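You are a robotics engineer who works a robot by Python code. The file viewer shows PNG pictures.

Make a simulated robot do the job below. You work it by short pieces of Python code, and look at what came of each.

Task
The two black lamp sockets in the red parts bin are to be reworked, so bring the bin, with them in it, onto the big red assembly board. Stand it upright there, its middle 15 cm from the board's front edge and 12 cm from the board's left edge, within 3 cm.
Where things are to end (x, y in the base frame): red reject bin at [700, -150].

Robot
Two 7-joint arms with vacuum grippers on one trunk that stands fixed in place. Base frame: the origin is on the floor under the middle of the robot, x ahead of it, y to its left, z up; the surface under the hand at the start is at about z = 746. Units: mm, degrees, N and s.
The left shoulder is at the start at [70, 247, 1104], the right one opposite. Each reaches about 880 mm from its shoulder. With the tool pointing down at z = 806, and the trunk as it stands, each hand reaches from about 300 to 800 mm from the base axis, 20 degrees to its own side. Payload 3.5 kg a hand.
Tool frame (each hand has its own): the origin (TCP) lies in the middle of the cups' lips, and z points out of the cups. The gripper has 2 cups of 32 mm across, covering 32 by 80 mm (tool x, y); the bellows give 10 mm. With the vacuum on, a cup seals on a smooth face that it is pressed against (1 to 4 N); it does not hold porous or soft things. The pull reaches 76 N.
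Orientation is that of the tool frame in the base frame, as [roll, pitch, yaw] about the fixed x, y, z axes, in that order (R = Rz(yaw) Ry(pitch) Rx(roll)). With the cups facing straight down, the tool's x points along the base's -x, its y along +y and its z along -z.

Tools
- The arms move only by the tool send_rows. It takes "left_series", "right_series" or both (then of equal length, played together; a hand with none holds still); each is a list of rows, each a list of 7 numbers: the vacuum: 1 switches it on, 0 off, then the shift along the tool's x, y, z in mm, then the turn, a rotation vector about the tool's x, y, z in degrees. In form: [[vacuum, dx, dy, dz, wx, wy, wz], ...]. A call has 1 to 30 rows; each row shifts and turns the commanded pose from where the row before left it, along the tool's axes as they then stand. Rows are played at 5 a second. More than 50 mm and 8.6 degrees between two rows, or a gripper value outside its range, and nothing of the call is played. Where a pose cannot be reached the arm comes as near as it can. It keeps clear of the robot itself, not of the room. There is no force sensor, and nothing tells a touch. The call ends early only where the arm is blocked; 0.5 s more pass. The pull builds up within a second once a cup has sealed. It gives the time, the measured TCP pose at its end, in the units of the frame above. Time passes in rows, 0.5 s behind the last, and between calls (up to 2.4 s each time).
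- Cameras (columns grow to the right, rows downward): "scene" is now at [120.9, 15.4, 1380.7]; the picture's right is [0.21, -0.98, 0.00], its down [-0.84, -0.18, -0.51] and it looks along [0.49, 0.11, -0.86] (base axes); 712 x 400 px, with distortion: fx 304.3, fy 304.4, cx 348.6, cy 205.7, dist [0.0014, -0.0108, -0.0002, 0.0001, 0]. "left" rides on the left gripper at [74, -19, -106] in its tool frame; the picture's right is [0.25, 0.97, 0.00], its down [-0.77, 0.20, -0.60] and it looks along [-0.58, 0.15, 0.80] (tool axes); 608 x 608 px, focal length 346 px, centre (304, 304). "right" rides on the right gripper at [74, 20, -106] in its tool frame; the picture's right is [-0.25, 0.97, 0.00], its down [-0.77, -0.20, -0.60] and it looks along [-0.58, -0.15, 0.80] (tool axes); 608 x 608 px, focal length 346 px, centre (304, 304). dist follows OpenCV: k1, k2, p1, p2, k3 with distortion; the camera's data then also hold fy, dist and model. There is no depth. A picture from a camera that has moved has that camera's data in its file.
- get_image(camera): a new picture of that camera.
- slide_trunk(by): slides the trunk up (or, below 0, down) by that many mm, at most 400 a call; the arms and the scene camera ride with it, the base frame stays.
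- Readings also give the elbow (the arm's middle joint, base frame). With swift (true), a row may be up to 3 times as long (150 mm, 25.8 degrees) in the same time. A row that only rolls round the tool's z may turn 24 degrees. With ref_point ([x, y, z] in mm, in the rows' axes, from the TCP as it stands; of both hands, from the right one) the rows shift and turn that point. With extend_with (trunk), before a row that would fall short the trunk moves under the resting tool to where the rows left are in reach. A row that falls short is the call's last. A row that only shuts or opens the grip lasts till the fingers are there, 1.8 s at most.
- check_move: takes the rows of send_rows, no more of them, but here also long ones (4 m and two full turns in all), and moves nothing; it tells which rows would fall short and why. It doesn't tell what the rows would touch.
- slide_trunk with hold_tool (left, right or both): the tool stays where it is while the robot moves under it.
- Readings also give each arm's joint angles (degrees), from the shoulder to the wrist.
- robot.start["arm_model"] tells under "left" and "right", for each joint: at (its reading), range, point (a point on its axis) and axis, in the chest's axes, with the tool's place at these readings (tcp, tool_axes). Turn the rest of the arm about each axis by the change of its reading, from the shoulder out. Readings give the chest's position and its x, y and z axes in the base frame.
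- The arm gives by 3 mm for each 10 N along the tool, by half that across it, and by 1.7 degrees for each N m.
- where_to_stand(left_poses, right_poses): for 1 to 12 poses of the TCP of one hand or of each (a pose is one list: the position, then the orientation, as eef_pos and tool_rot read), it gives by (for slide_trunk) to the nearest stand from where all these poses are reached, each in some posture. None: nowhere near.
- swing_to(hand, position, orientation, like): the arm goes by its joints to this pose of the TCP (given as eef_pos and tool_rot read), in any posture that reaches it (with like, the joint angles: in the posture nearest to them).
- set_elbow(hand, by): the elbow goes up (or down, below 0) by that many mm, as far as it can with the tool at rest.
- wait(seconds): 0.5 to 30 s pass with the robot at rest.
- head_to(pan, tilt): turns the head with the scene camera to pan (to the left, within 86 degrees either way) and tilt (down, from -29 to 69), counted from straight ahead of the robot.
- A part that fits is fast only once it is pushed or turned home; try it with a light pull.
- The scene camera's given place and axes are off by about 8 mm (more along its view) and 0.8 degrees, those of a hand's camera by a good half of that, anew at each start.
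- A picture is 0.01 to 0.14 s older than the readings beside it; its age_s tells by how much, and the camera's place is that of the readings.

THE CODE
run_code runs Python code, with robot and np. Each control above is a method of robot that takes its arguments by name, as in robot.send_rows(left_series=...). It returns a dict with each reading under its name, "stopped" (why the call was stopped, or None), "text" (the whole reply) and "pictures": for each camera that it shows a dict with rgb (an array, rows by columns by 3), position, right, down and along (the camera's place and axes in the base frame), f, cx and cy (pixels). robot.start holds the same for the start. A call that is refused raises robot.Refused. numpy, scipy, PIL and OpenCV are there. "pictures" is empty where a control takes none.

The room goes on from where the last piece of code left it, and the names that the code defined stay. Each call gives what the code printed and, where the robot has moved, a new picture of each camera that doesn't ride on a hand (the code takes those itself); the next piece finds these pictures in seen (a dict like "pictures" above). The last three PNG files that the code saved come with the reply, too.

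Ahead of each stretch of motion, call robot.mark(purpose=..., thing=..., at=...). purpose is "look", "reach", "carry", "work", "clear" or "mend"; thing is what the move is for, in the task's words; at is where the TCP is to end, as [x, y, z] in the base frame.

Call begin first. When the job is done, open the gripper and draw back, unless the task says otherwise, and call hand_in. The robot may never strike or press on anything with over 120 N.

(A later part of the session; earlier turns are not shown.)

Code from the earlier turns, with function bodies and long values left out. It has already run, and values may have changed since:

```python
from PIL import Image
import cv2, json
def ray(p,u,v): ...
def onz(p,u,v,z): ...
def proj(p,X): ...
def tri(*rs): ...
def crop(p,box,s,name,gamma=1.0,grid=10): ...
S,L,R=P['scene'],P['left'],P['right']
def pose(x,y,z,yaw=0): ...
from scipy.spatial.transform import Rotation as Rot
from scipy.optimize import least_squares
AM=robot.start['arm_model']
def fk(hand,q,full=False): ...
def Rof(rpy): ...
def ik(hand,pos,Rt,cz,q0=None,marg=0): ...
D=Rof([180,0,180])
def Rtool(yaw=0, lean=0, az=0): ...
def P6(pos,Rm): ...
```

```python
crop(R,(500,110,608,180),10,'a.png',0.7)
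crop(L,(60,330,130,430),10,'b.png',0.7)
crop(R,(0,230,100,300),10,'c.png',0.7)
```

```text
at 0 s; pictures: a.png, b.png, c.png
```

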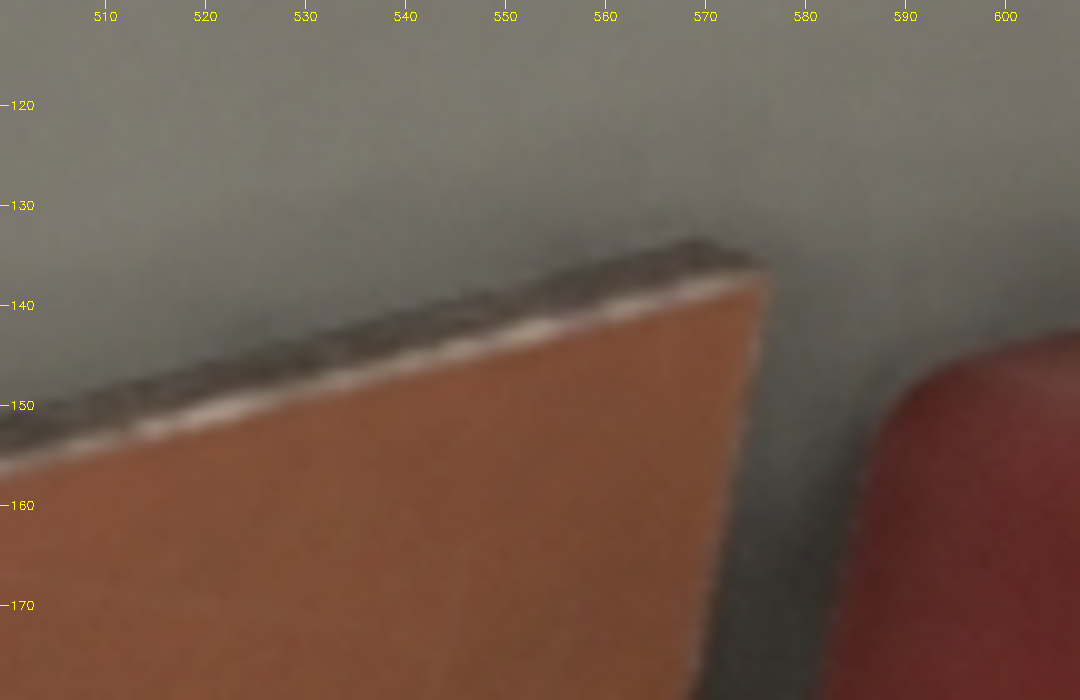

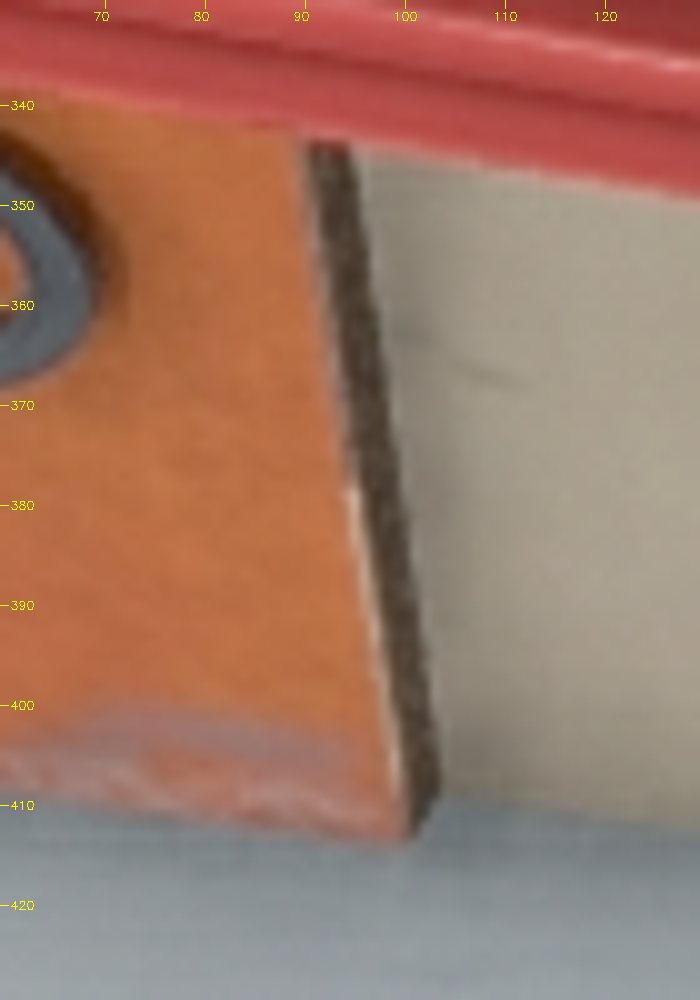

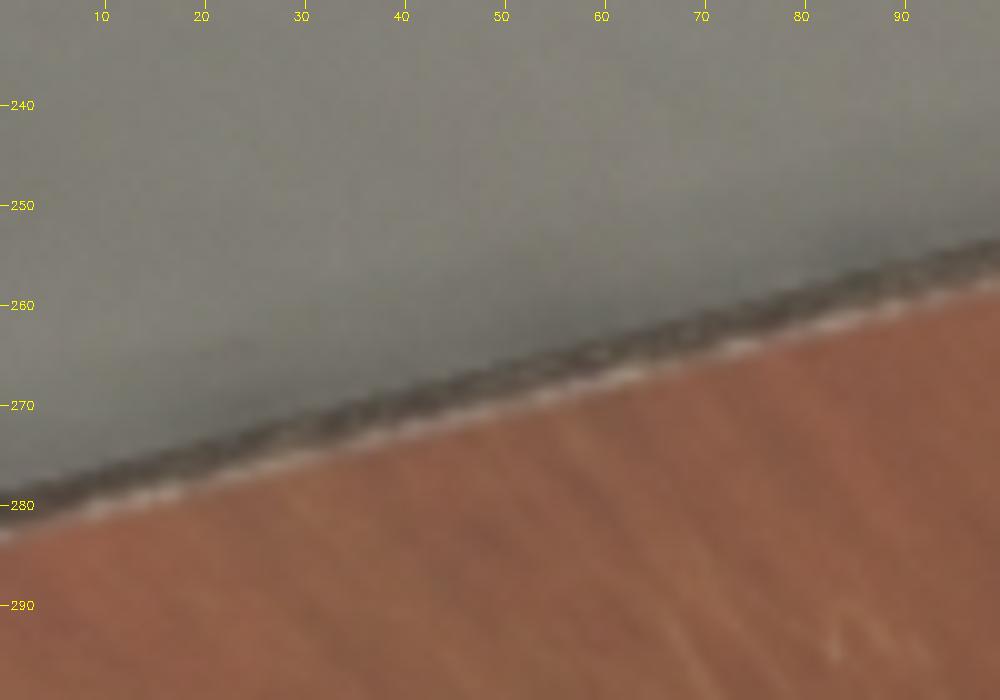

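```python
def adj(p,d):
    q=dict(p); Rm=Rot.from_rotvec(np.radians(d[3:])).as_matrix()
    q['position']=p['position']+d[:3]
    for k in ['right','down','along']: q[k]=Rm@p[k]
    return q
obs={'bFL':[('S',403,193),('R',576.3,136.7)],'bFLlow':[('R',569.7,133.3)],
'bBL':[('S',423.5,62.5),('R',514,455.5),('L',100.5,413.3)],'bBLlow':[('L',103.6,409.3)],
'ring1':[('S',437.3,88.3),('R',488.3,419),('L',46,353.5)],
'ring2':[('S',464,86.3),('R',436.3,436.7)],
'btR':[('S',414.5,88.7),('L',30,332)],'btL':[('S',359,80.5),('L',204,360)],
'tab':[('S',342.7,147),('L',218,65)],'sR':[('S',392.5,119.7),('L',121,260)],'sL':[('S',370.7,116.3),('L',182,272)],
'nR':[('S',390.2,133),('L',131.5,229.5)],'nL':[('S',368.7,129.7),('L',189.5,242.5)],
'lab':[('S',347.5,166),('L',224,50)],'T':[('S',250,166.5),('L',534,109.5)],
'stain':[('S',437.7,225.7),('R',460.5,79.5)],
'cupL1':[('S',309.8,82.3)],'cupL2':[('S',333,85.5)],'cupR1':[('S',541.7,163.5)],'cupR2':[('S',571.5,168.5)]}
known={'cupL1':[626.7,203.7,977.2],'cupL2':[626.7,155.7,977.2],'cupR1':[513.1,-238.6,973.6],'cupR2':[513.1,-286.6,973.6]}
cams={'S':S,'L':L,'R':R}; names=list(obs)
X0=[]
for n in names:
    if n in known: X0.append(known[n])
    elif len(obs[n])>1: X0.append(tri(*[ray(cams[c],u,v) for c,u,v in obs[n]])[0])
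    else: c,u,v=obs[n][0]; X0.append(onz(cams[c],u,v,746))
def res(x):
    C={k:adj(cams[k],x[6*i:6*i+6]) for i,k in enumerate('SLR')}; X=dict(zip(names,x[18:].reshape(-1,3))); r=[]
    for i,(sp,sa) in enumerate([(5,.5),(2.7,.28),(2.7,.28)]): r+=list(x[6*i:6*i+3]/sp)+list(x[6*i+3:6*i+6]/sa)
    for n in names:
        for c,u,v in obs[n]: r+=list((proj(C[c],X[n])-[u,v])/0.8)
        if n in known: r+=list((X[n]-known[n])/1.5)
    r+=list((X['bFL']-X['bFLlow'])[:2]/.3)+list((X['bBL']-X['bBLlow'])[:2]/.3)
    r+=[(X['bFLlow'][2]-746)/1.5,(X['bFLlow'][2]-X['bBLlow'][2])/.5,(X['bFLlow'][2]-X['stain'][2])/.5,(X['bFL'][2]-X['bBL'][2])/.3,(X['btR'][2]-X['btL'][2])/.5]
    return np.array(r)
s=least_squares(res,np.r_[np.zeros(18),np.ravel(X0)])
print(s.cost,s.x[:18].reshape(3,6).round(2))
for n,X in zip(names,s.x[18:].reshape(-1,3)): print(n,X.round(1))
C={k:adj(cams[k],s.x[6*i:6*i+6]) for i,k in enumerate('SLR')}; dC={k:s.x[6*i:6*i+6] for i,k in enumerate('SLR')}
for n,(p,u,v,z) in dict(fl=('S',341.5,178,746),fr=('S',395,187.5,746),flL=('L',254,60,746),frR=('R',589,148,746),brR=('R',551,325,746),bF2=('R',0,283,758),bF2s=('S',711,250,758),floorBL=('S',359.5,118,749),floorBR=('S',404.5,125,749),floorBRl=('L',100,260,749),floorFRl=('L',76,22,749),ringnear=('S',505,146,762),ringl=('S',484,122,762),ringl2=('S',476,101,762),ring1f=('S',437,95,762)).items():
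    print(n,onz(C[p],u,v,z).round(1))
```

```text
8.112520720363701 [[ 4.33 -2.86 -1.36 -0.16 -0.42  0.29]
 [-0.79  1.85  1.8   0.14 -0.05 -0.18]
 [-3.65  0.24  0.59 -0.02  0.11  0.03]]
bFL [555.3 -30.8 754.2]
bFLlow [555.2 -30.8 745.1]
bBL [1085.9  -30.7  754.2]
bBLlow [1085.9  -30.6  745.1]
ring1 [953.3 -83.9 761. ]
ring2 [ 977.  -163.4  763.8]
btR [797.7 -11.6 867.4]
btL [796.  133.  867.4]
tab [572.  121.7 863.4]
sR [765.6  29.7 783.2]
sL [763.2  90.  785.5]
nR [746.6  28.9 752.3]
nL [745.7  88.7 753.9]
lab [568.7 113.  800.5]
T [546.8 363.2 755. ]
stain [ 489.1 -124.5  745. ]
cupL1 [626.5 203.4 976.9]
cupL2 [626.7 155.2 977.1]
cupR1 [ 513.7 -238.3  974. ]
cupR2 [ 513.7 -286.5  974. ]
fl [570.2 127.6 746. ]
fr [571.2 -10.2 746. ]
flL [572.5 127.7 746. ]
frR [572.  -12.2 746. ]
brR [788.5 -11.2 746. ]
bF2 [ 555.3 -622.9  758. ]
bF2s [ 552.4 -728.1  758. ]
floorBL [788.5 125.2 749. ]
floorBR [789.6  -6.2 749. ]
floorBRl [795.4  -7.8 749. ]
floorFRl [582.7  -5.9 749. ]
ringnear [ 758.3 -278.7  762. ]
ringl [ 837.6 -224.   762. ]
ringl2 [ 921.6 -201.2  762. ]
ring1f [922.3 -85.8 762. ]
at 0 s; pictures: none, as the robot has not moved
```

```python
def topview(p,z,x0=480,x1=1050,y0=200,y1=-400,s=2):
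    xs=np.arange(x1,x0,-1/s); ys=np.arange(y0,y1,-1/s)
    Xg,Yg=np.meshgrid(xs,ys,indexing='ij'); W=np.stack([Xg,Yg,np.full_like(Xg,z)],-1).reshape(-1,3)
    uv=proj(p,W).T.reshape(*Xg.shape,2).astype(np.float32)
    im=cv2.remap(p['rgb'],uv[...,0],uv[...,1],cv2.INTER_CUBIC)
    f=lambda x,y:(int((y0-y)*s),int((x1-x)*s))
    return im,f
im,f=topview(C['S'],759)
cv2.rectangle(im,f(701-113,-150+72),f(701+113,-150-72),(0,255,0),1)
for x in range(500,1050,50): cv2.putText(im,str(x),f(x,200),0,.5,(255,255,0),1)
for y in range(-350,200,50): cv2.putText(im,str(y),f(490,y),0,.5,(255,255,0),1)
Image.fromarray(im).save('a.png')
for cz in [1003,973,953,923]:
    print(cz,[ik('right',p,D,cz)[1] for p in ([655,47,745],[655,47,790],[640,47,830],[625,47,895],[635,47,895],[600,0,920])])
```

```text
1003 [np.float64(2.3), np.float64(1.2), np.float64(0.0), np.float64(0.0), np.float64(0.0), np.float64(0.0)]
973 [np.float64(1.5), np.float64(0.8), np.float64(0.0), np.float64(0.0), np.float64(0.0), np.float64(0.0)]
953 [np.float64(1.1), np.float64(0.7), np.float64(0.0), np.float64(0.0), np.float64(0.0), np.float64(0.0)]
923 [np.float64(0.8), np.float64(0.4), np.float64(0.0), np.float64(0.0), np.float64(0.0), np.float64(0.0)]
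at 0 s; pictures: a.png
```

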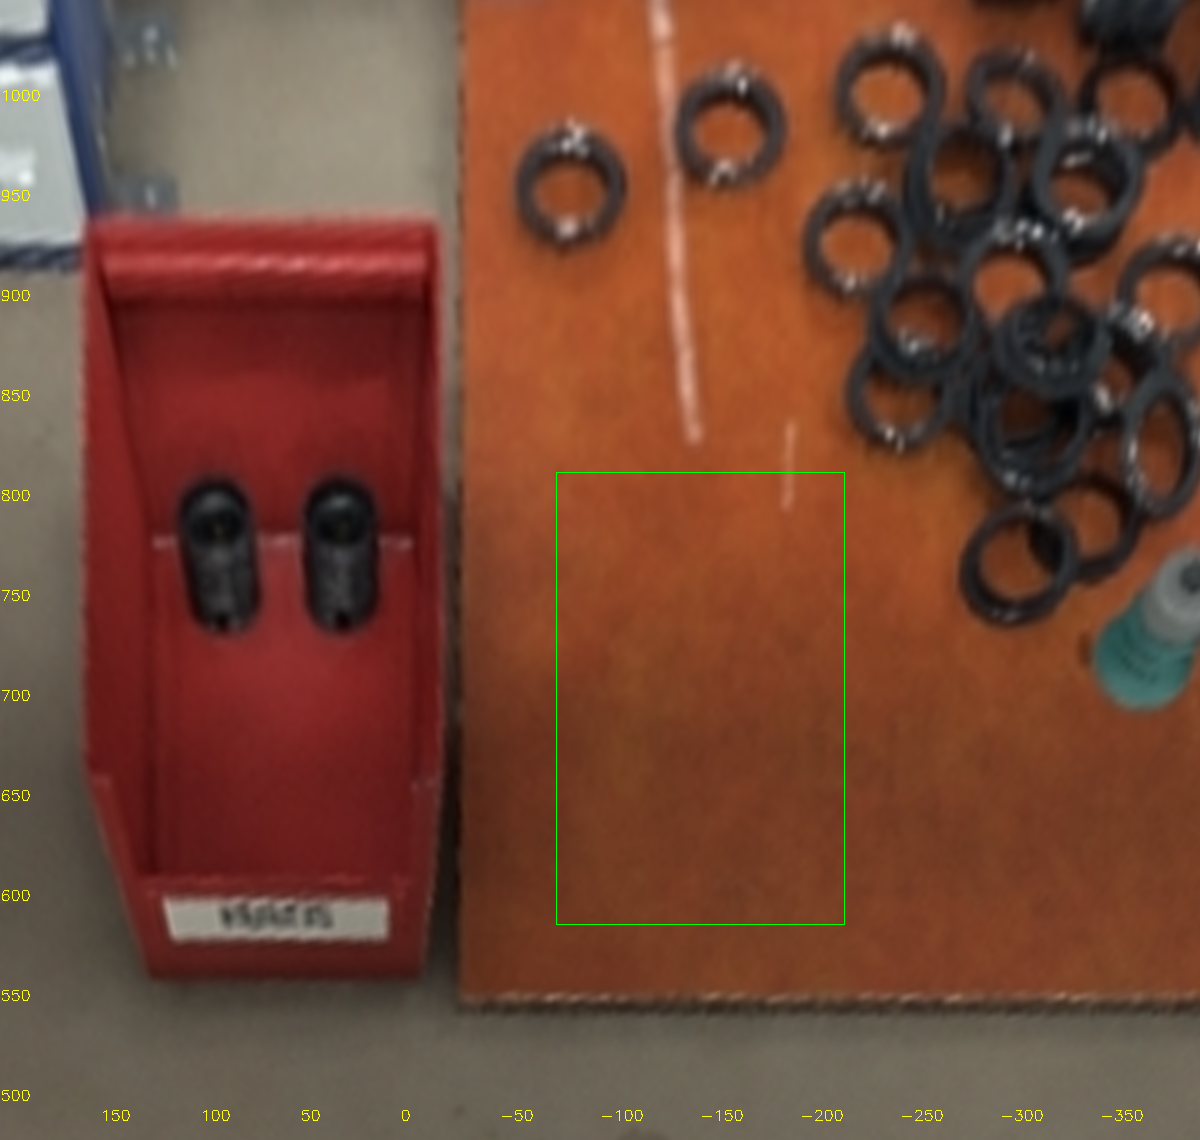

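```python
def mkrows(p0,R0,wps,vac):
    rows=[];p=np.array(p0,float);Rc=R0.copy()
    for i,(q,Rq) in enumerate(wps):
        q=np.array(q,float); d=Rc.T@(q-p); w=Rot.from_matrix(Rc.T@Rq).as_rotvec(degrees=True)
        v=vac[i] if hasattr(vac,'__len__') else vac
        rows.append([v]+[round(float(a),3) for a in np.r_[d,w]]); p=q;Rc=Rq
    return rows
p0=robot.start['right_eef_pos']; R0=Rof(robot.start['right_tool_rot'])
for dz in (100,150,200):
  for gx,gy,lean in [(650,46,0),(656,46,0),(660,46,2),(665,46,3)]:
    Rg=Rtool(0,lean,0)
    w=[([560,-120,975],D),([615,20,975],D),([632,46,820+dz],Rg),([gx,gy,775+dz],Rg),([gx,gy,743+dz],Rg),([gx,gy-10,785+dz],Rg),([gx+19,gy-210,785+dz],Rg),([gx+19,gy-210,755+dz],Rg)]
    r=robot.check_move(right_series=mkrows(p0,R0,w,0)); print(dz,gx,gy,lean,r['text'])
print(ik('left',[626.7,179.7,977.2],D,953),ik('right',p0,D,953))
```

```text
100 650 46 0 every row is in reach
100 656 46 0 right hand would fall short: row 4, 5 (row 4: the arm would meet the robot's body; short by 17.0 mm and 0.0 degrees; another posture of the arm reaches the last pose; with extend_with the robot looks for a place from which the rows are in reach)
100 660 46 2 right hand would fall short: row 4, 5 (row 4: the arm would meet the robot's body; short by 8.0 mm and 0.0 degrees; another posture of the arm reaches the last pose; with extend_with the robot looks for a place from which the rows are in reach)
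100 665 46 3 right hand would fall short: row 4, 5 (row 4: the arm would meet the robot's body; short by 7.0 mm and 0.0 degrees; another posture of the arm reaches the last pose; with extend_with the robot looks for a place from which the rows are in reach)
150 650 46 0 right hand would fall short: row 3, 4, 5 (row 3: the arm would meet the robot's body; short by 10.0 mm and 0.0 degrees; another posture of the arm reaches the last pose; with extend_with the robot looks for a place from which the rows are in reach)
150 656 46 0 right hand would fall short: row 3, 4, 5, 6 (row 3: the arm would meet the robot's body; short by 10.0 mm and 0.0 degrees; another posture of the arm reaches the last pose; with extend_with the robot looks for a place from which the rows are in reach)
150 660 46 2 right hand would fall short: row 4, 5, 6 (row 4: the arm would meet the robot's body; short by 44.0 mm and 0.0 degrees; another posture of the arm reaches the last pose; with extend_with the robot looks for a place from which the rows are in reach)
150 665 46 3 right hand would fall short: row 4, 5, 6 (row 4: the arm would meet the robot's body; short by 36.0 mm and 0.0 degrees; another posture of the arm reaches the last pose; with extend_with the robot looks for a place from which the rows are in reach)
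200 650 46 0 right hand would fall short: row 3, 4, 5, 6 (row 3: the arm would meet the robot's body; short by 28.0 mm and 0.0 degrees; another posture of the arm reaches the last pose; with extend_with the robot looks for a place from which the rows are in reach)
200 656 46 0 right hand would fall short: row 3, 4, 5, 6 (row 3: the arm would meet the robot's body; short by 28.0 mm and 0.0 degrees; another posture of the arm reaches the last pose; with extend_with the robot looks for a place from which the rows are in reach)
200 660 46 2 right hand would fall short: row 3, 4, 5, 6 (row 3: the arm would meet the robot's body; short by 19.0 mm and 1.0 degrees; another posture of the arm reaches the last pose; with extend_with the robot looks for a place from which the rows are in reach)
200 665 46 3 right hand would fall short: row 3, 4, 5, 6 (row 3: the arm would meet the robot's body; short by 19.0 mm and 1.0 degrees; another posture of the arm reaches the last pose; with extend_with the robot looks for a place from which the rows are in reach)
(array([145. ,  -3.8,   6.3,  70.5,   2. , -74.4,   5.4]), np.float64(0.0), np.float64(0.0)) (array([161.3,  -8.4, -16.5,  99.3, -28.3, -61.8,  12.1]), np.float64(0.0), np.float64(0.0))
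at 0 s; pictures: scene
```

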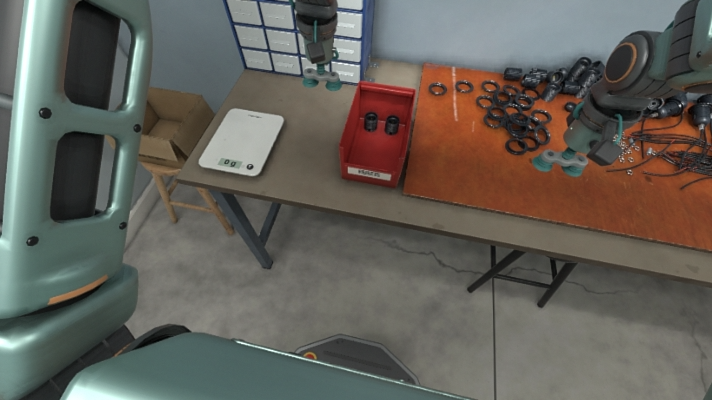

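```python
def test(dz,gx,gy,lean,left=False):
    Rg=Rtool(0,lean,0)
    w=[([560,-120,900+dz],D),([612,20,890+dz],D),([630,gy,830+dz],Rg),([gx,gy,775+dz],Rg),([gx,gy,743+dz],Rg),([gx,gy-10,785+dz],Rg),([gx+19,gy-210,785+dz],Rg),([gx+19,gy-210,755+dz],Rg)]
    kw=dict(right_series=mkrows(p0,R0,w,0))
    if left: kw['left_series']=[[0,0,150,0,0,0,0]]+[[0]*7]*(len(w)-1)
    return robot.check_move(**kw)['text'][:130]
for dz in (0,40,70,100):
  for gx,gy,lean in [(640,46,0),(650,46,0),(656,44,0),(660,44,2),(668,44,4)]:
    print(dz,gx,gy,lean,test(dz,gx,gy,lean))
print('left away',test(150,656,46,0,True))
print('left away',test(100,656,46,0,True))
```

```text
0 640 46 0 right hand would fall short: row 5 (row 5: joint 2 at its end (1 is at the shoulder); short by 29.0 mm and 0.0 degrees; another po
0 650 46 0 right hand would fall short: row 4, 5 (row 4: joint 2 at its end (1 is at the shoulder); short by 17.0 mm and 0.0 degrees; another
0 656 44 0 right hand would fall short: row 4, 5 (row 4: joint 2 at its end (1 is at the shoulder); short by 21.0 mm and 0.0 degrees; another
0 660 44 2 right hand would fall short: row 4, 5 (row 4: joint 2 at its end (1 is at the shoulder); short by 15.0 mm and 0.0 degrees; another
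0 668 44 4 right hand would fall short: row 4, 5 (row 4: joint 2 at its end (1 is at the shoulder); short by 15.0 mm and 0.0 degrees; another
40 640 46 0 every row is in reach
40 650 46 0 right hand would fall short: row 4, 5 (row 4: joint 2 at its end (1 is at the shoulder); short by 4.0 mm and 0.0 degrees; another 
40 656 44 0 right hand would fall short: row 5 (row 5: joint 2 at its end (1 is at the shoulder); short by 32.0 mm and 0.0 degrees; another po
40 660 44 2 right hand would fall short: row 4, 5 (row 4: joint 2 at its end (1 is at the shoulder); short by 4.0 mm and 0.0 degrees; another 
40 668 44 4 right hand would fall short: row 4, 5 (row 4: joint 2 at its end (1 is at the shoulder); short by 6.0 mm and 0.0 degrees; another 
70 640 46 0 every row is in reach
70 650 46 0 right hand would fall short: row 5 (row 5: joint 2 at its end (1 is at the shoulder); short by 11.0 mm and 0.0 degrees; another po
70 656 44 0 right hand would fall short: row 5 (row 5: joint 2 at its end (1 is at the shoulder); short by 23.0 mm and 0.0 degrees; another po
70 660 44 2 right hand would fall short: row 5 (row 5: joint 2 at its end (1 is at the shoulder); short by 11.0 mm and 0.0 degrees; another po
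70 668 44 4 right hand would fall short: row 5 (row 5: joint 2 at its end (1 is at the shoulder); short by 29.0 mm and 0.0 degrees; another po
100 640 46 0 every row is in reach
100 650 46 0 every row is in reach
100 656 44 0 right hand would fall short: row 4 (row 4: the arm would meet the robot's body; short by 10.0 mm and 0.0 degrees; another posture 
100 660 44 2 every row is in reach
100 668 44 4 every row is in reach
left away right hand would fall short: row 3, 4, 5, 6 (row 3: the arm would meet the robot's body; short by 23.0 mm and 0.0 degrees; another
left away right hand would fall short: row 4, 5 (row 4: the arm would meet the robot's body; short by 19.0 mm and 0.0 degrees; another postu
at 0 s; pictures: scene
```

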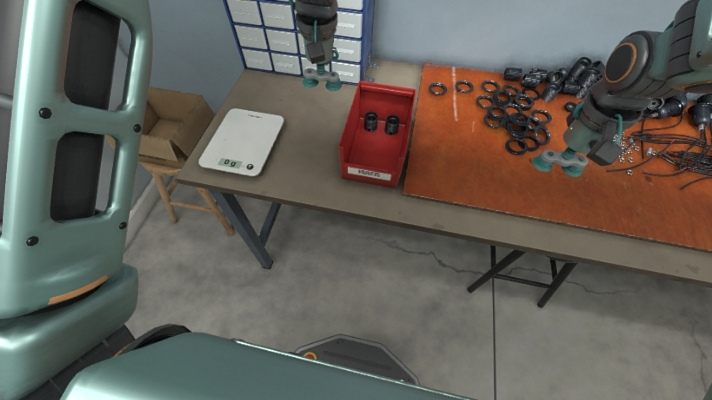

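```python
robot.mark(purpose='reach',thing='red parts bin',at=[658,45,745])
r=robot.slide_trunk(by=-100,hold_tool='both'); print(r['text'])
cur=r
```

```text
time: 2.2
left_eef_pos: [626.5, 179.8, 977.7]
left_tool_rot: [-180.0, 0.0, 180.0]
left_joint angles: [142.9, -3.9, 6.3, 75.8, 1.8, -67.0, 5.7]
left_elbow: [309.2, 222.0, 1269.2]
right_eef_pos: [513.4, -262.6, 974.1]
right_tool_rot: [179.9, 0.1, -180.0]
right_joint angles: [157.3, -10.4, -17.6, 103.8, -27.7, -53.7, 10.2]
right_elbow: [230.6, -189.0, 1322.2]
trunk travel left (down, up): [-500.0, 340.0]
chest position: [-0.6, 0.4, 1004.5]
chest axes: [[1.0, 0.0, -0.0001], [0.0, 1.0, 0.0], [0.0001, 0.0, 1.0]]
head pan, tilt: [12.3, 59.6]
at 2 s; pictures: scene
```

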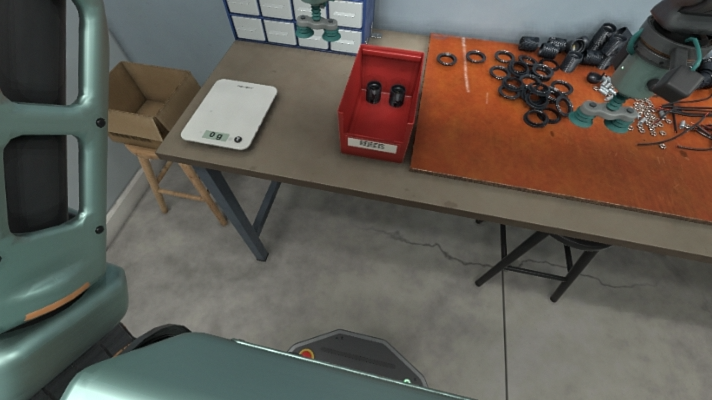

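```python
from scipy.interpolate import PchipInterpolator
from scipy.spatial.transform import Slerp
def smooth(pts,R0,R1,n,ease=True):
    pts=np.array(pts,float); d=np.r_[0,np.cumsum(np.linalg.norm(np.diff(pts,axis=0),axis=1))]
    f=PchipInterpolator(d/d[-1],pts); t=np.arange(1,n+1)/n
    if ease: t=0.5*t+0.5*(3*t*t-2*t**3)
    sl=Slerp([0,1],Rot.from_matrix([R0,R1]))
    return [(f(u),sl(min(u,1)).as_matrix()) for u in t]
p0=np.array(cur['right_eef_pos']);R0=Rof(cur['right_tool_rot'])
def plan(gx,gy,lean,az=0):
    Rg=Rtool(0,lean,az)
    a=smooth([p0,[565,-110,935],[608,10,905],[622,gy-2,868],[636,gy,825]],R0,Rg,12)
    b=smooth([a[-1][0],[gx-4,gy,785],[gx,gy,758]],Rg,Rg,4)+[([gx,gy,750],Rg),([gx,gy,743],Rg)]
    c=smooth([[gx,gy,743],[gx,gy-2,770],[gx,gy-15,785]],Rg,Rg,3)+smooth([[gx,gy-15,785],[gx+19,gy-210,785],[gx+19,gy-210,755]],Rg,Rg,6)
    return a,b,c
for gx,gy,lean in [(645,45,0),(650,45,0),(652,44,1),(655,44,2),(660,44,2),(660,44,3),(664,44,3),(668,44,4)]:
    a,b,c=plan(gx,gy,lean)
    print(gx,gy,lean,robot.check_move(right_series=mkrows(p0,R0,a+b+c,0))['text'][:150])
```

```text
645 45 0 every row is in reach
650 45 0 every row is in reach
652 44 1 every row is in reach
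655 44 2 every row is in reach
660 44 2 every row is in reach
660 44 3 every row is in reach
664 44 3 every row is in reach
668 44 4 every row is in reach
at 2 s; pictures: scene
```

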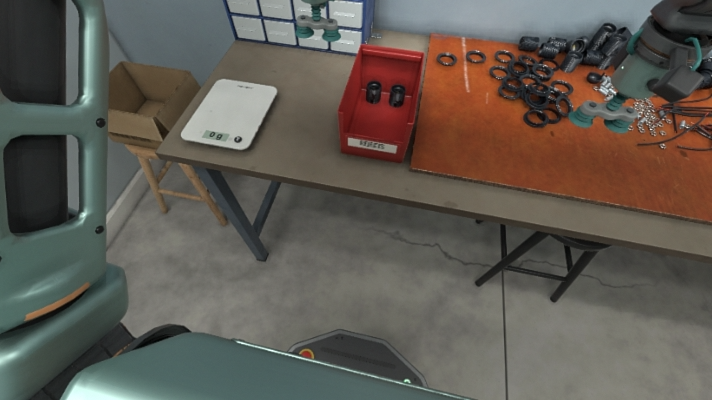

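```python
def plan(gx,gy,lean,az=0):
    Rg=Rtool(0,lean,az)
    a=smooth([p0,[560,-110,940],[598,10,912],[612,46,884],[634,48,825]],R0,Rg,12)
    b=smooth([a[-1][0],[gx-4,gy,785],[gx,gy,758]],Rg,Rg,4)+[([gx,gy,750],Rg),([gx,gy,743],Rg)]
    c=smooth([[gx,gy,743],[gx,gy-2,770],[gx,gy-15,785]],Rg,Rg,3)+smooth([[gx,gy-15,785],[gx+19,gy-210,785],[gx+19,gy-210,755]],Rg,Rg,6)
    return a,b,c
for gx,gy,lean in [(650,46,0),(656,46,0),(660,46,0),(660,46,2),(664,46,2),(668,46,2),(664,46,3),(668,46,3),(672,46,3),(676,46,4)]:
    a,b,c=plan(gx,gy,lean)
    print(gx,gy,lean,robot.check_move(right_series=mkrows(p0,R0,a+b+c,0))['text'][:150])
print(np.array([w[0] for w in a]).round())
```

```text
650 46 0 every row is in reach
656 46 0 right hand would fall short: row 18 (row 18: joint 2 at its end (1 is at the shoulder); short by 8.0 mm and 0.0 degrees; another posture of the arm re
660 46 0 right hand would fall short: row 13, 14, 15, 16, 17, 18, 19, 20 (row 13: the arm would meet the robot's body; short by 8.0 mm and 0.0 degrees; another
660 46 2 every row is in reach
664 46 2 right hand would fall short: row 16, 17, 18, 19 (row 16: the arm would meet the robot's body; short by 15.0 mm and 0.0 degrees; another posture of the
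668 46 2 right hand would fall short: row 14, 15, 16, 17, 18, 19, 20 (row 14: the arm would meet the robot's body; short by 10.0 mm and 0.0 degrees; another po
664 46 3 every row is in reach
668 46 3 right hand would fall short: row 16, 17, 18, 19 (row 16: joint 2 at its end (1 is at the shoulder); short by 7.0 mm and 0.0 degrees; another posture o
672 46 3 right hand would fall short: row 14, 15, 16, 17, 18, 19, 20 (row 14: the arm would meet the robot's body; short by 10.0 mm and 0.0 degrees; another po
676 46 4 right hand would fall short: row 14, 15, 16, 17, 18, 19, 20 (row 14: the arm would meet the robot's body; short by 9.0 mm and 0.0 degrees; another pos
[[ 519. -243.  970.]
 [ 527. -217.  964.]
 [ 537. -186.  957.]
 [ 547. -151.  949.]
 [ 559. -113.  941.]
 [ 571.  -73.  933.]
 [ 584.  -33.  925.]
 [ 595.    3.  915.]
 [ 606.   37.  897.]
 [ 617.   47.  873.]
 [ 626.   48.  847.]
 [ 634.   48.  825.]]
at 2 s; pictures: scene
```

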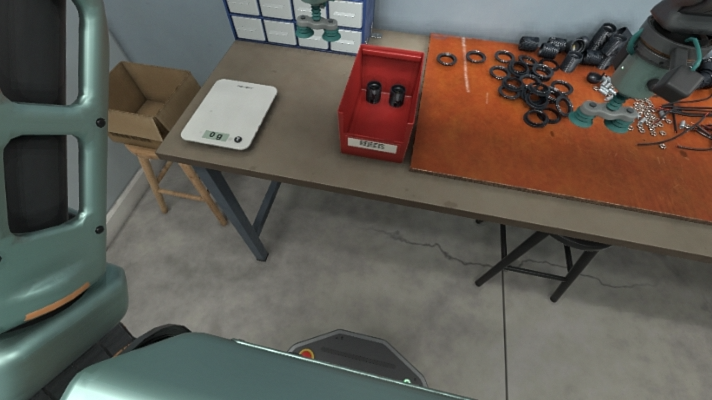

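```python
gx,gy,lean=656,45,2
a,b,c=plan(gx,gy,lean); Rg=Rtool(0,lean,0)
print(robot.check_move(right_series=mkrows(p0,R0,a+b+c,0))['text'])
robot.mark(purpose='reach',thing='red parts bin',at=[gx,gy,745])
cur=robot.send_rows(right_series=mkrows(p0,R0,a,0)); print(cur['text'])
def snap(c,name,s=2,gamma=.75):
    p=robot.get_image(camera=c)['pictures'][c]
    im=Image.fromarray((255*(p['rgb']/255.)**gamma).astype(np.uint8)); im.resize((im.width*s,im.height*s),Image.BICUBIC).save(name); return p
R1=snap('right','a.png'); L1=snap('left','b.png')
```

```text
every row is in reach
time: 6.3
left_eef_pos: [626.6, 179.8, 977.1]
left_tool_rot: [-180.0, 0.0, 180.0]
left_joint angles: [142.9, -3.9, 6.3, 75.9, 1.8, -66.8, 5.7]
left_elbow: [309.4, 218.7, 1271.6]
right_eef_pos: [634.3, 47.9, 824.0]
right_tool_rot: [-179.8, 1.8, -179.9]
right_joint angles: [117.8, -20.6, 32.4, 53.7, 39.2, -55.9, -1.6]
right_elbow: [372.8, -105.8, 1135.0]
right joints allow a turn about the tool's z of: [210.0, -20.0]
trunk travel left (down, up): [-500.0, 340.0]
chest position: [-0.5, 0.4, 1004.9]
chest axes: [[1.0, 0.0, -0.0002], [0.0, 1.0, 0.0], [0.0002, 0.0, 1.0]]
head pan, tilt: [12.3, 59.6]
at 6 s; pictures: scene, a.png, b.png
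```

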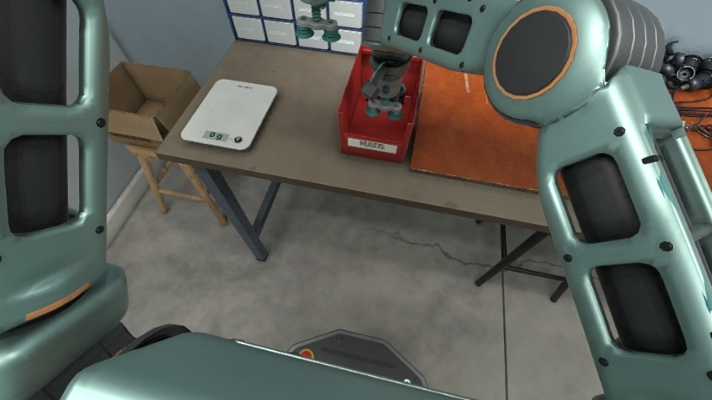

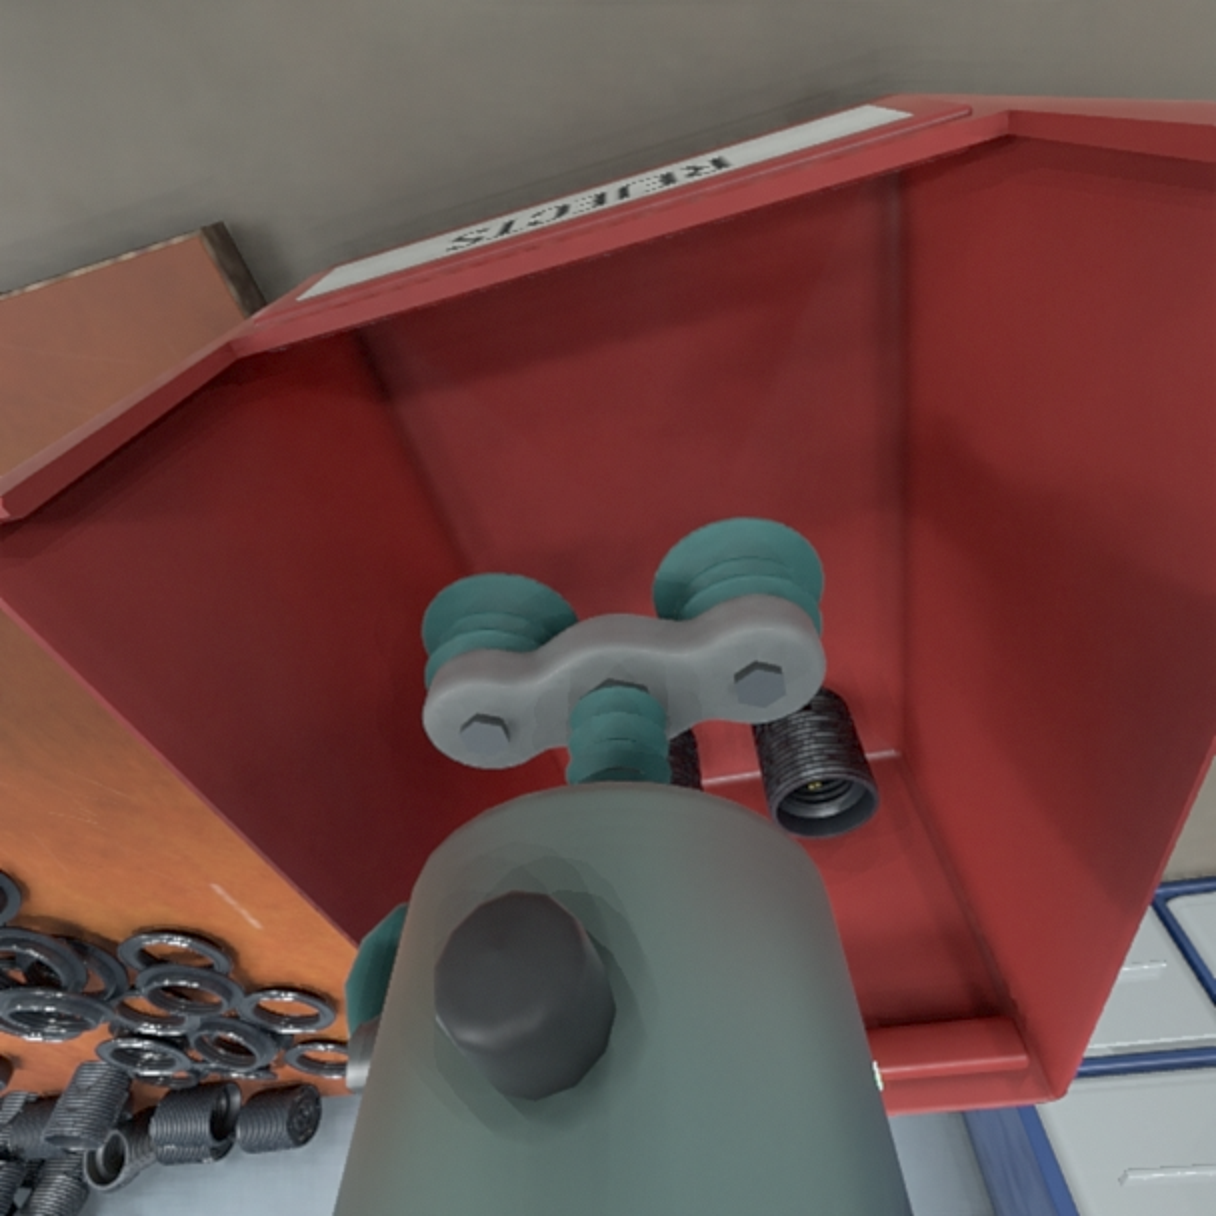

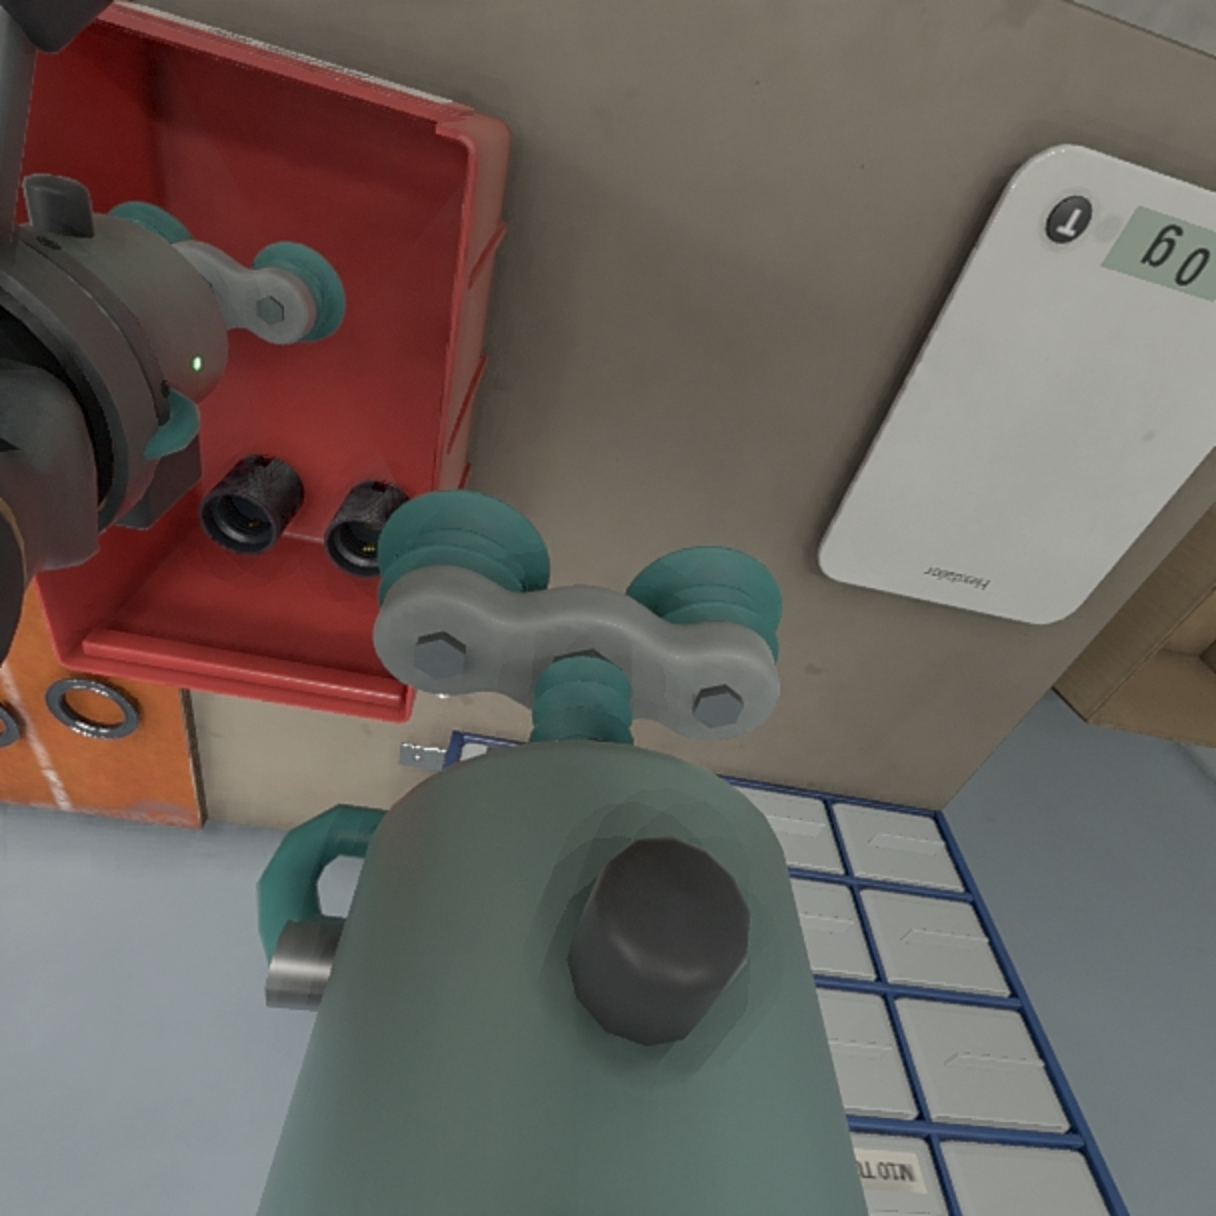

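```python
R1c=adj(R1,dC['R']); L1c=adj(L1,dC['L'])
print('floor BL',tri(ray(R1c,447.5,376),ray(C['S'],359.5,118)))
print('sock L top',tri(ray(R1c,413,401),ray(C['S'],370.7,116.3),ray(C['L'],182,272)))
print('btL',tri(ray(R1c,531,549),ray(C['S'],359,80.5),ray(C['L'],204,360)))
print('label L top',tri(ray(R1c,455,57),ray(C['S'],347.5,166),ray(C['L'],224,50)))
print('board FL',tri(ray(R1c,101,115),ray(C['S'],403,193),ray(C['R'],576.3,136.7)))
for u,v in [(0,300),(90,387),(178,472),(607,372),(560,490)]: print('rim',onz(R1c,u,v,866).round(1))
# back floor seam: line seen by two cameras
for z in (746,749,752,755):
    print(z,onz(R1c,440,377,z).round(1),onz(R1c,360,390,z).round(1),onz(C['L'],152,268,z).round(1),onz(C['S'],381,121,z).round(1))
```

```text
floor BL (array([778.5, 123.1, 758.8]), [0.4, 0.4])
sock L top (array([761.9,  90.5, 787. ]), [0.9, 0.8, 0.2])
btL (array([799.1, 133. , 865. ]), [0.7, 0.9, 0.6])
label L top (array([570. , 112.3, 799.5]), [1.1, 0.4, 1.4])
board FL (array([558.4, -29.2, 748.7]), [1.9, 2.8, 2.1])
rim [581.4  -8.1 866. ]
rim [613.5  -8.2 866. ]
rim [665.7  -8.2 866. ]
rim [643.7 130.8 866. ]
rim [719.5 132.9 866. ]
746 [795.7 121.  746. ] [795.9  55.5 746. ] [794.   47.1 746. ] [793.6  62.4 746. ]
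749 [791.7 120.1 749. ] [791.9  55.7 749. ] [791.8  48.1 749. ] [790.4  62.1 749. ]
752 [787.7 119.3 752. ] [787.9  55.9 752. ] [789.7  49.1 752. ] [787.2  61.9 752. ]
755 [783.6 118.4 755. ] [783.8  56.2 755. ] [787.5  50.1 755. ] [784.1  61.7 755. ]
at 6 s; pictures: none, as the robot has not moved
```

```python
pc=a[-1][0]; Rc=Rg
b=smooth([pc,[gx-4,gy,785],[gx,gy,758]],Rg,Rg,4)+[([gx,gy,751],Rg),([gx,gy,747],Rg),([gx,gy,744.5],Rg),([gx,gy,744.5],Rg)]
rows=mkrows(pc,Rc,b,[0,0,0,0,0,1,1,1])
t=robot.check_move(right_series=rows)['text']; print(t)
if t.startswith('every'):
    cur=robot.send_rows(right_series=rows); print(cur['text']); pc=np.array(b[-1][0])
    R2=snap('right','a.png'); L2=snap('left','b.png')
```

```text
every row is in reach
time: 8.0
left_eef_pos: [625.0, 179.9, 978.3]
left_tool_rot: [-180.0, 0.0, 180.0]
left_joint angles: [142.9, -3.9, 6.3, 75.9, 1.8, -66.8, 5.7]
left_elbow: [309.4, 218.7, 1271.6]
right_eef_pos: [657.0, 44.3, 744.5]
right_tool_rot: [-179.9, 1.3, 179.9]
right_joint angles: [105.3, -23.3, 24.7, 42.5, 35.0, -56.1, -1.7]
right_elbow: [388.0, -92.2, 1066.1]
right joints allow a turn about the tool's z of: [190.0, -20.0]
trunk travel left (down, up): [-500.0, 340.0]
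chest position: [0.4, 0.2, 1005.6]
chest axes: [[1.0, 0.0, 0.0006], [0.0, 1.0, -0.0001], [-0.0006, 0.0001, 1.0]]
head pan, tilt: [12.3, 59.6]
at 8 s; pictures: scene, a.png, b.png
```

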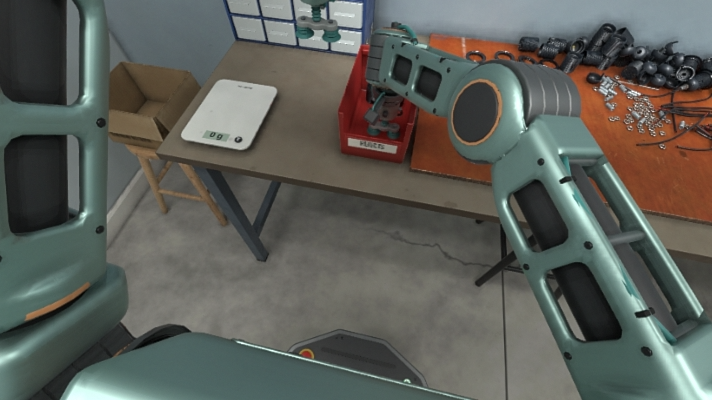

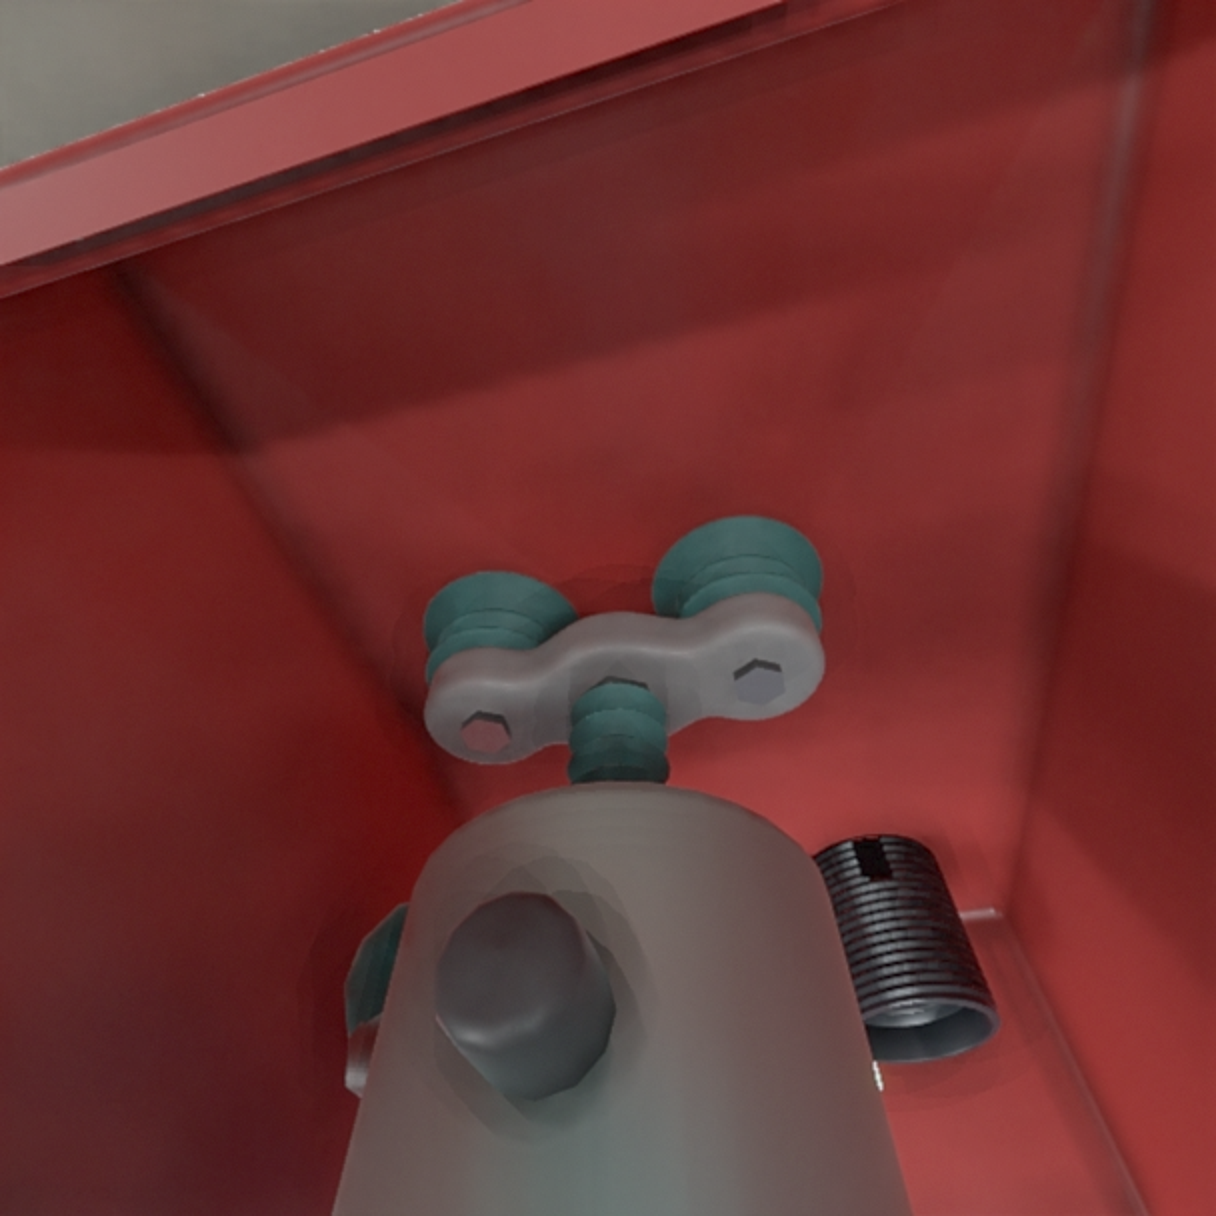

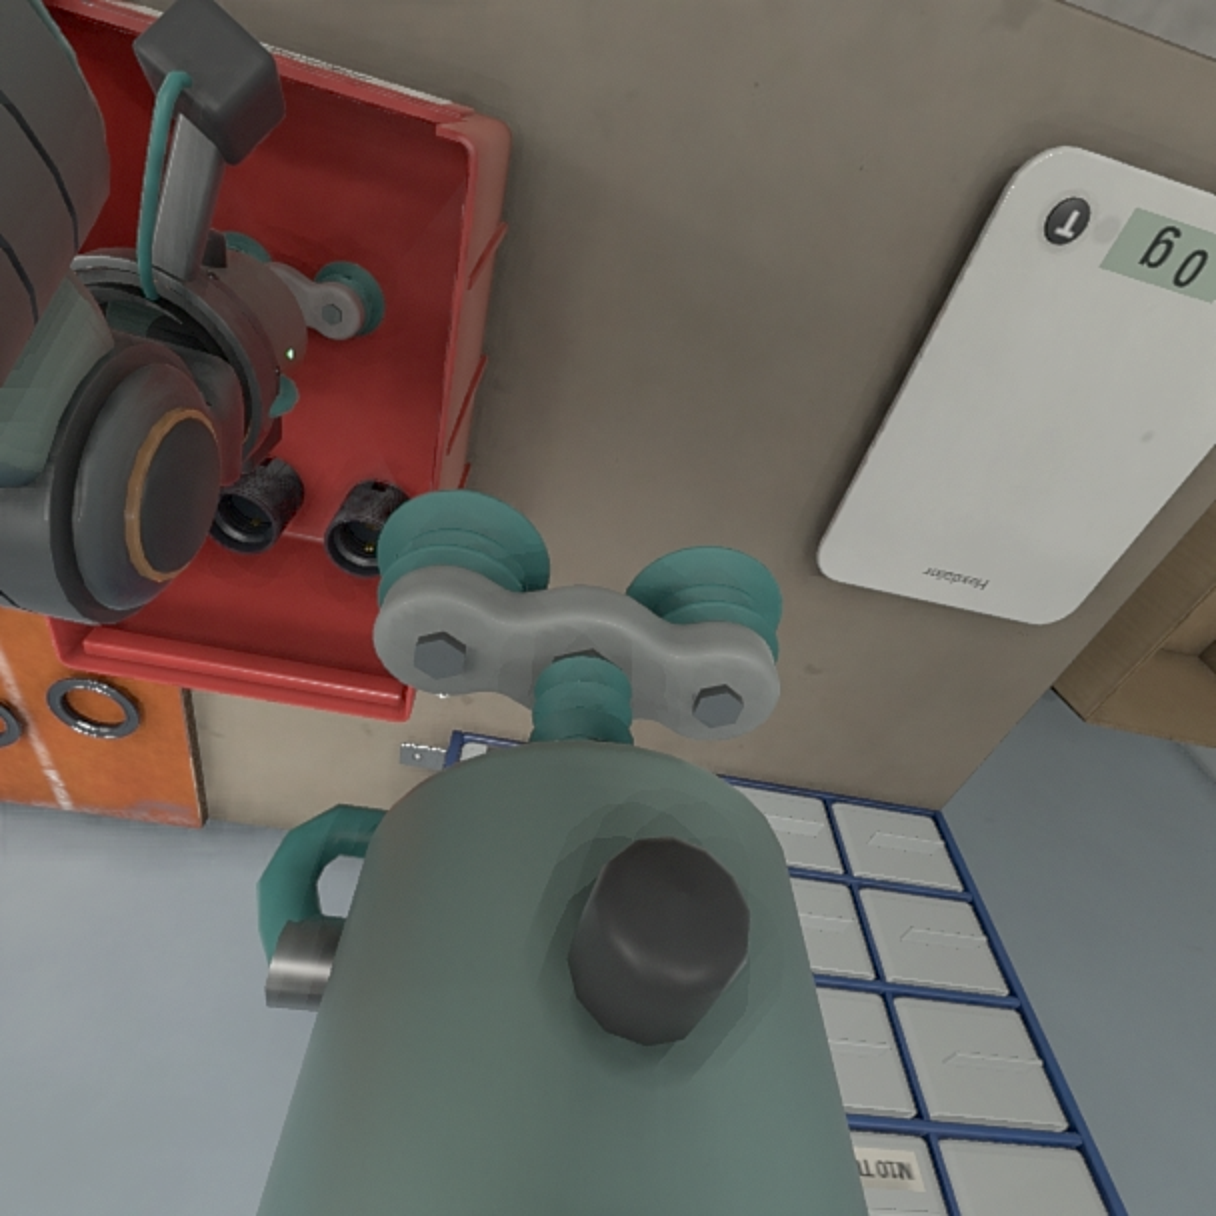

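```python
crop(R1,(200,245,425,405),5,'a.png',0.7,20)
crop(R2,(200,245,425,405),5,'b.png',0.7,20)
R2c=adj(R2,dC['R'])
print({k:R2[k] for k in ['position','along']})
print('floor BL',tri(ray(R1c,447.5,376),ray(R2c,499.5,456.5)))
print('floor BL',tri(ray(R1,447.5,376),ray(R2,499.5,456.5)))
print('notch L',tri(ray(R2c,436.5,429),ray(C['L'],189.5,242.5),ray(C['S'],368.7,129.7)))
for z in (743,746,749,752): print(z,onz(R2c,490,457,z).round(1),onz(R1c,440,377,z).round(1),onz(C['L'],152,268,z).round(1))
g1=cv2.cvtColor(R1['rgb'],cv2.COLOR_RGB2GRAY);g2=cv2.cvtColor(R2['rgb'],cv2.COLOR_RGB2GRAY)
```

```text
{'position': array([578.4,  65.5, 848.7]), 'along': array([ 0.6032, -0.1555, -0.7823])}
floor BL (array([797.4, 127.5, 744.9]), [0.3, 0.3])
floor BL (array([801.8, 127.3, 744.5]), [0.3, 0.3])
notch L (array([745.9,  89.6, 752.1]), [1.1, 1.7, 0.6])
743 [800.3 123.2 743. ] [799.8 121.8 743. ] [796.1  46.  743. ]
746 [793.9 121.6 746. ] [795.7 121.  746. ] [794.   47.1 746. ]
749 [787.6 120.  749. ] [791.7 120.1 749. ] [791.8  48.1 749. ]
752 [781.2 118.4 752. ] [787.7 119.3 752. ] [789.7  49.1 752. ]
at 8 s; pictures: a.png, b.png
```

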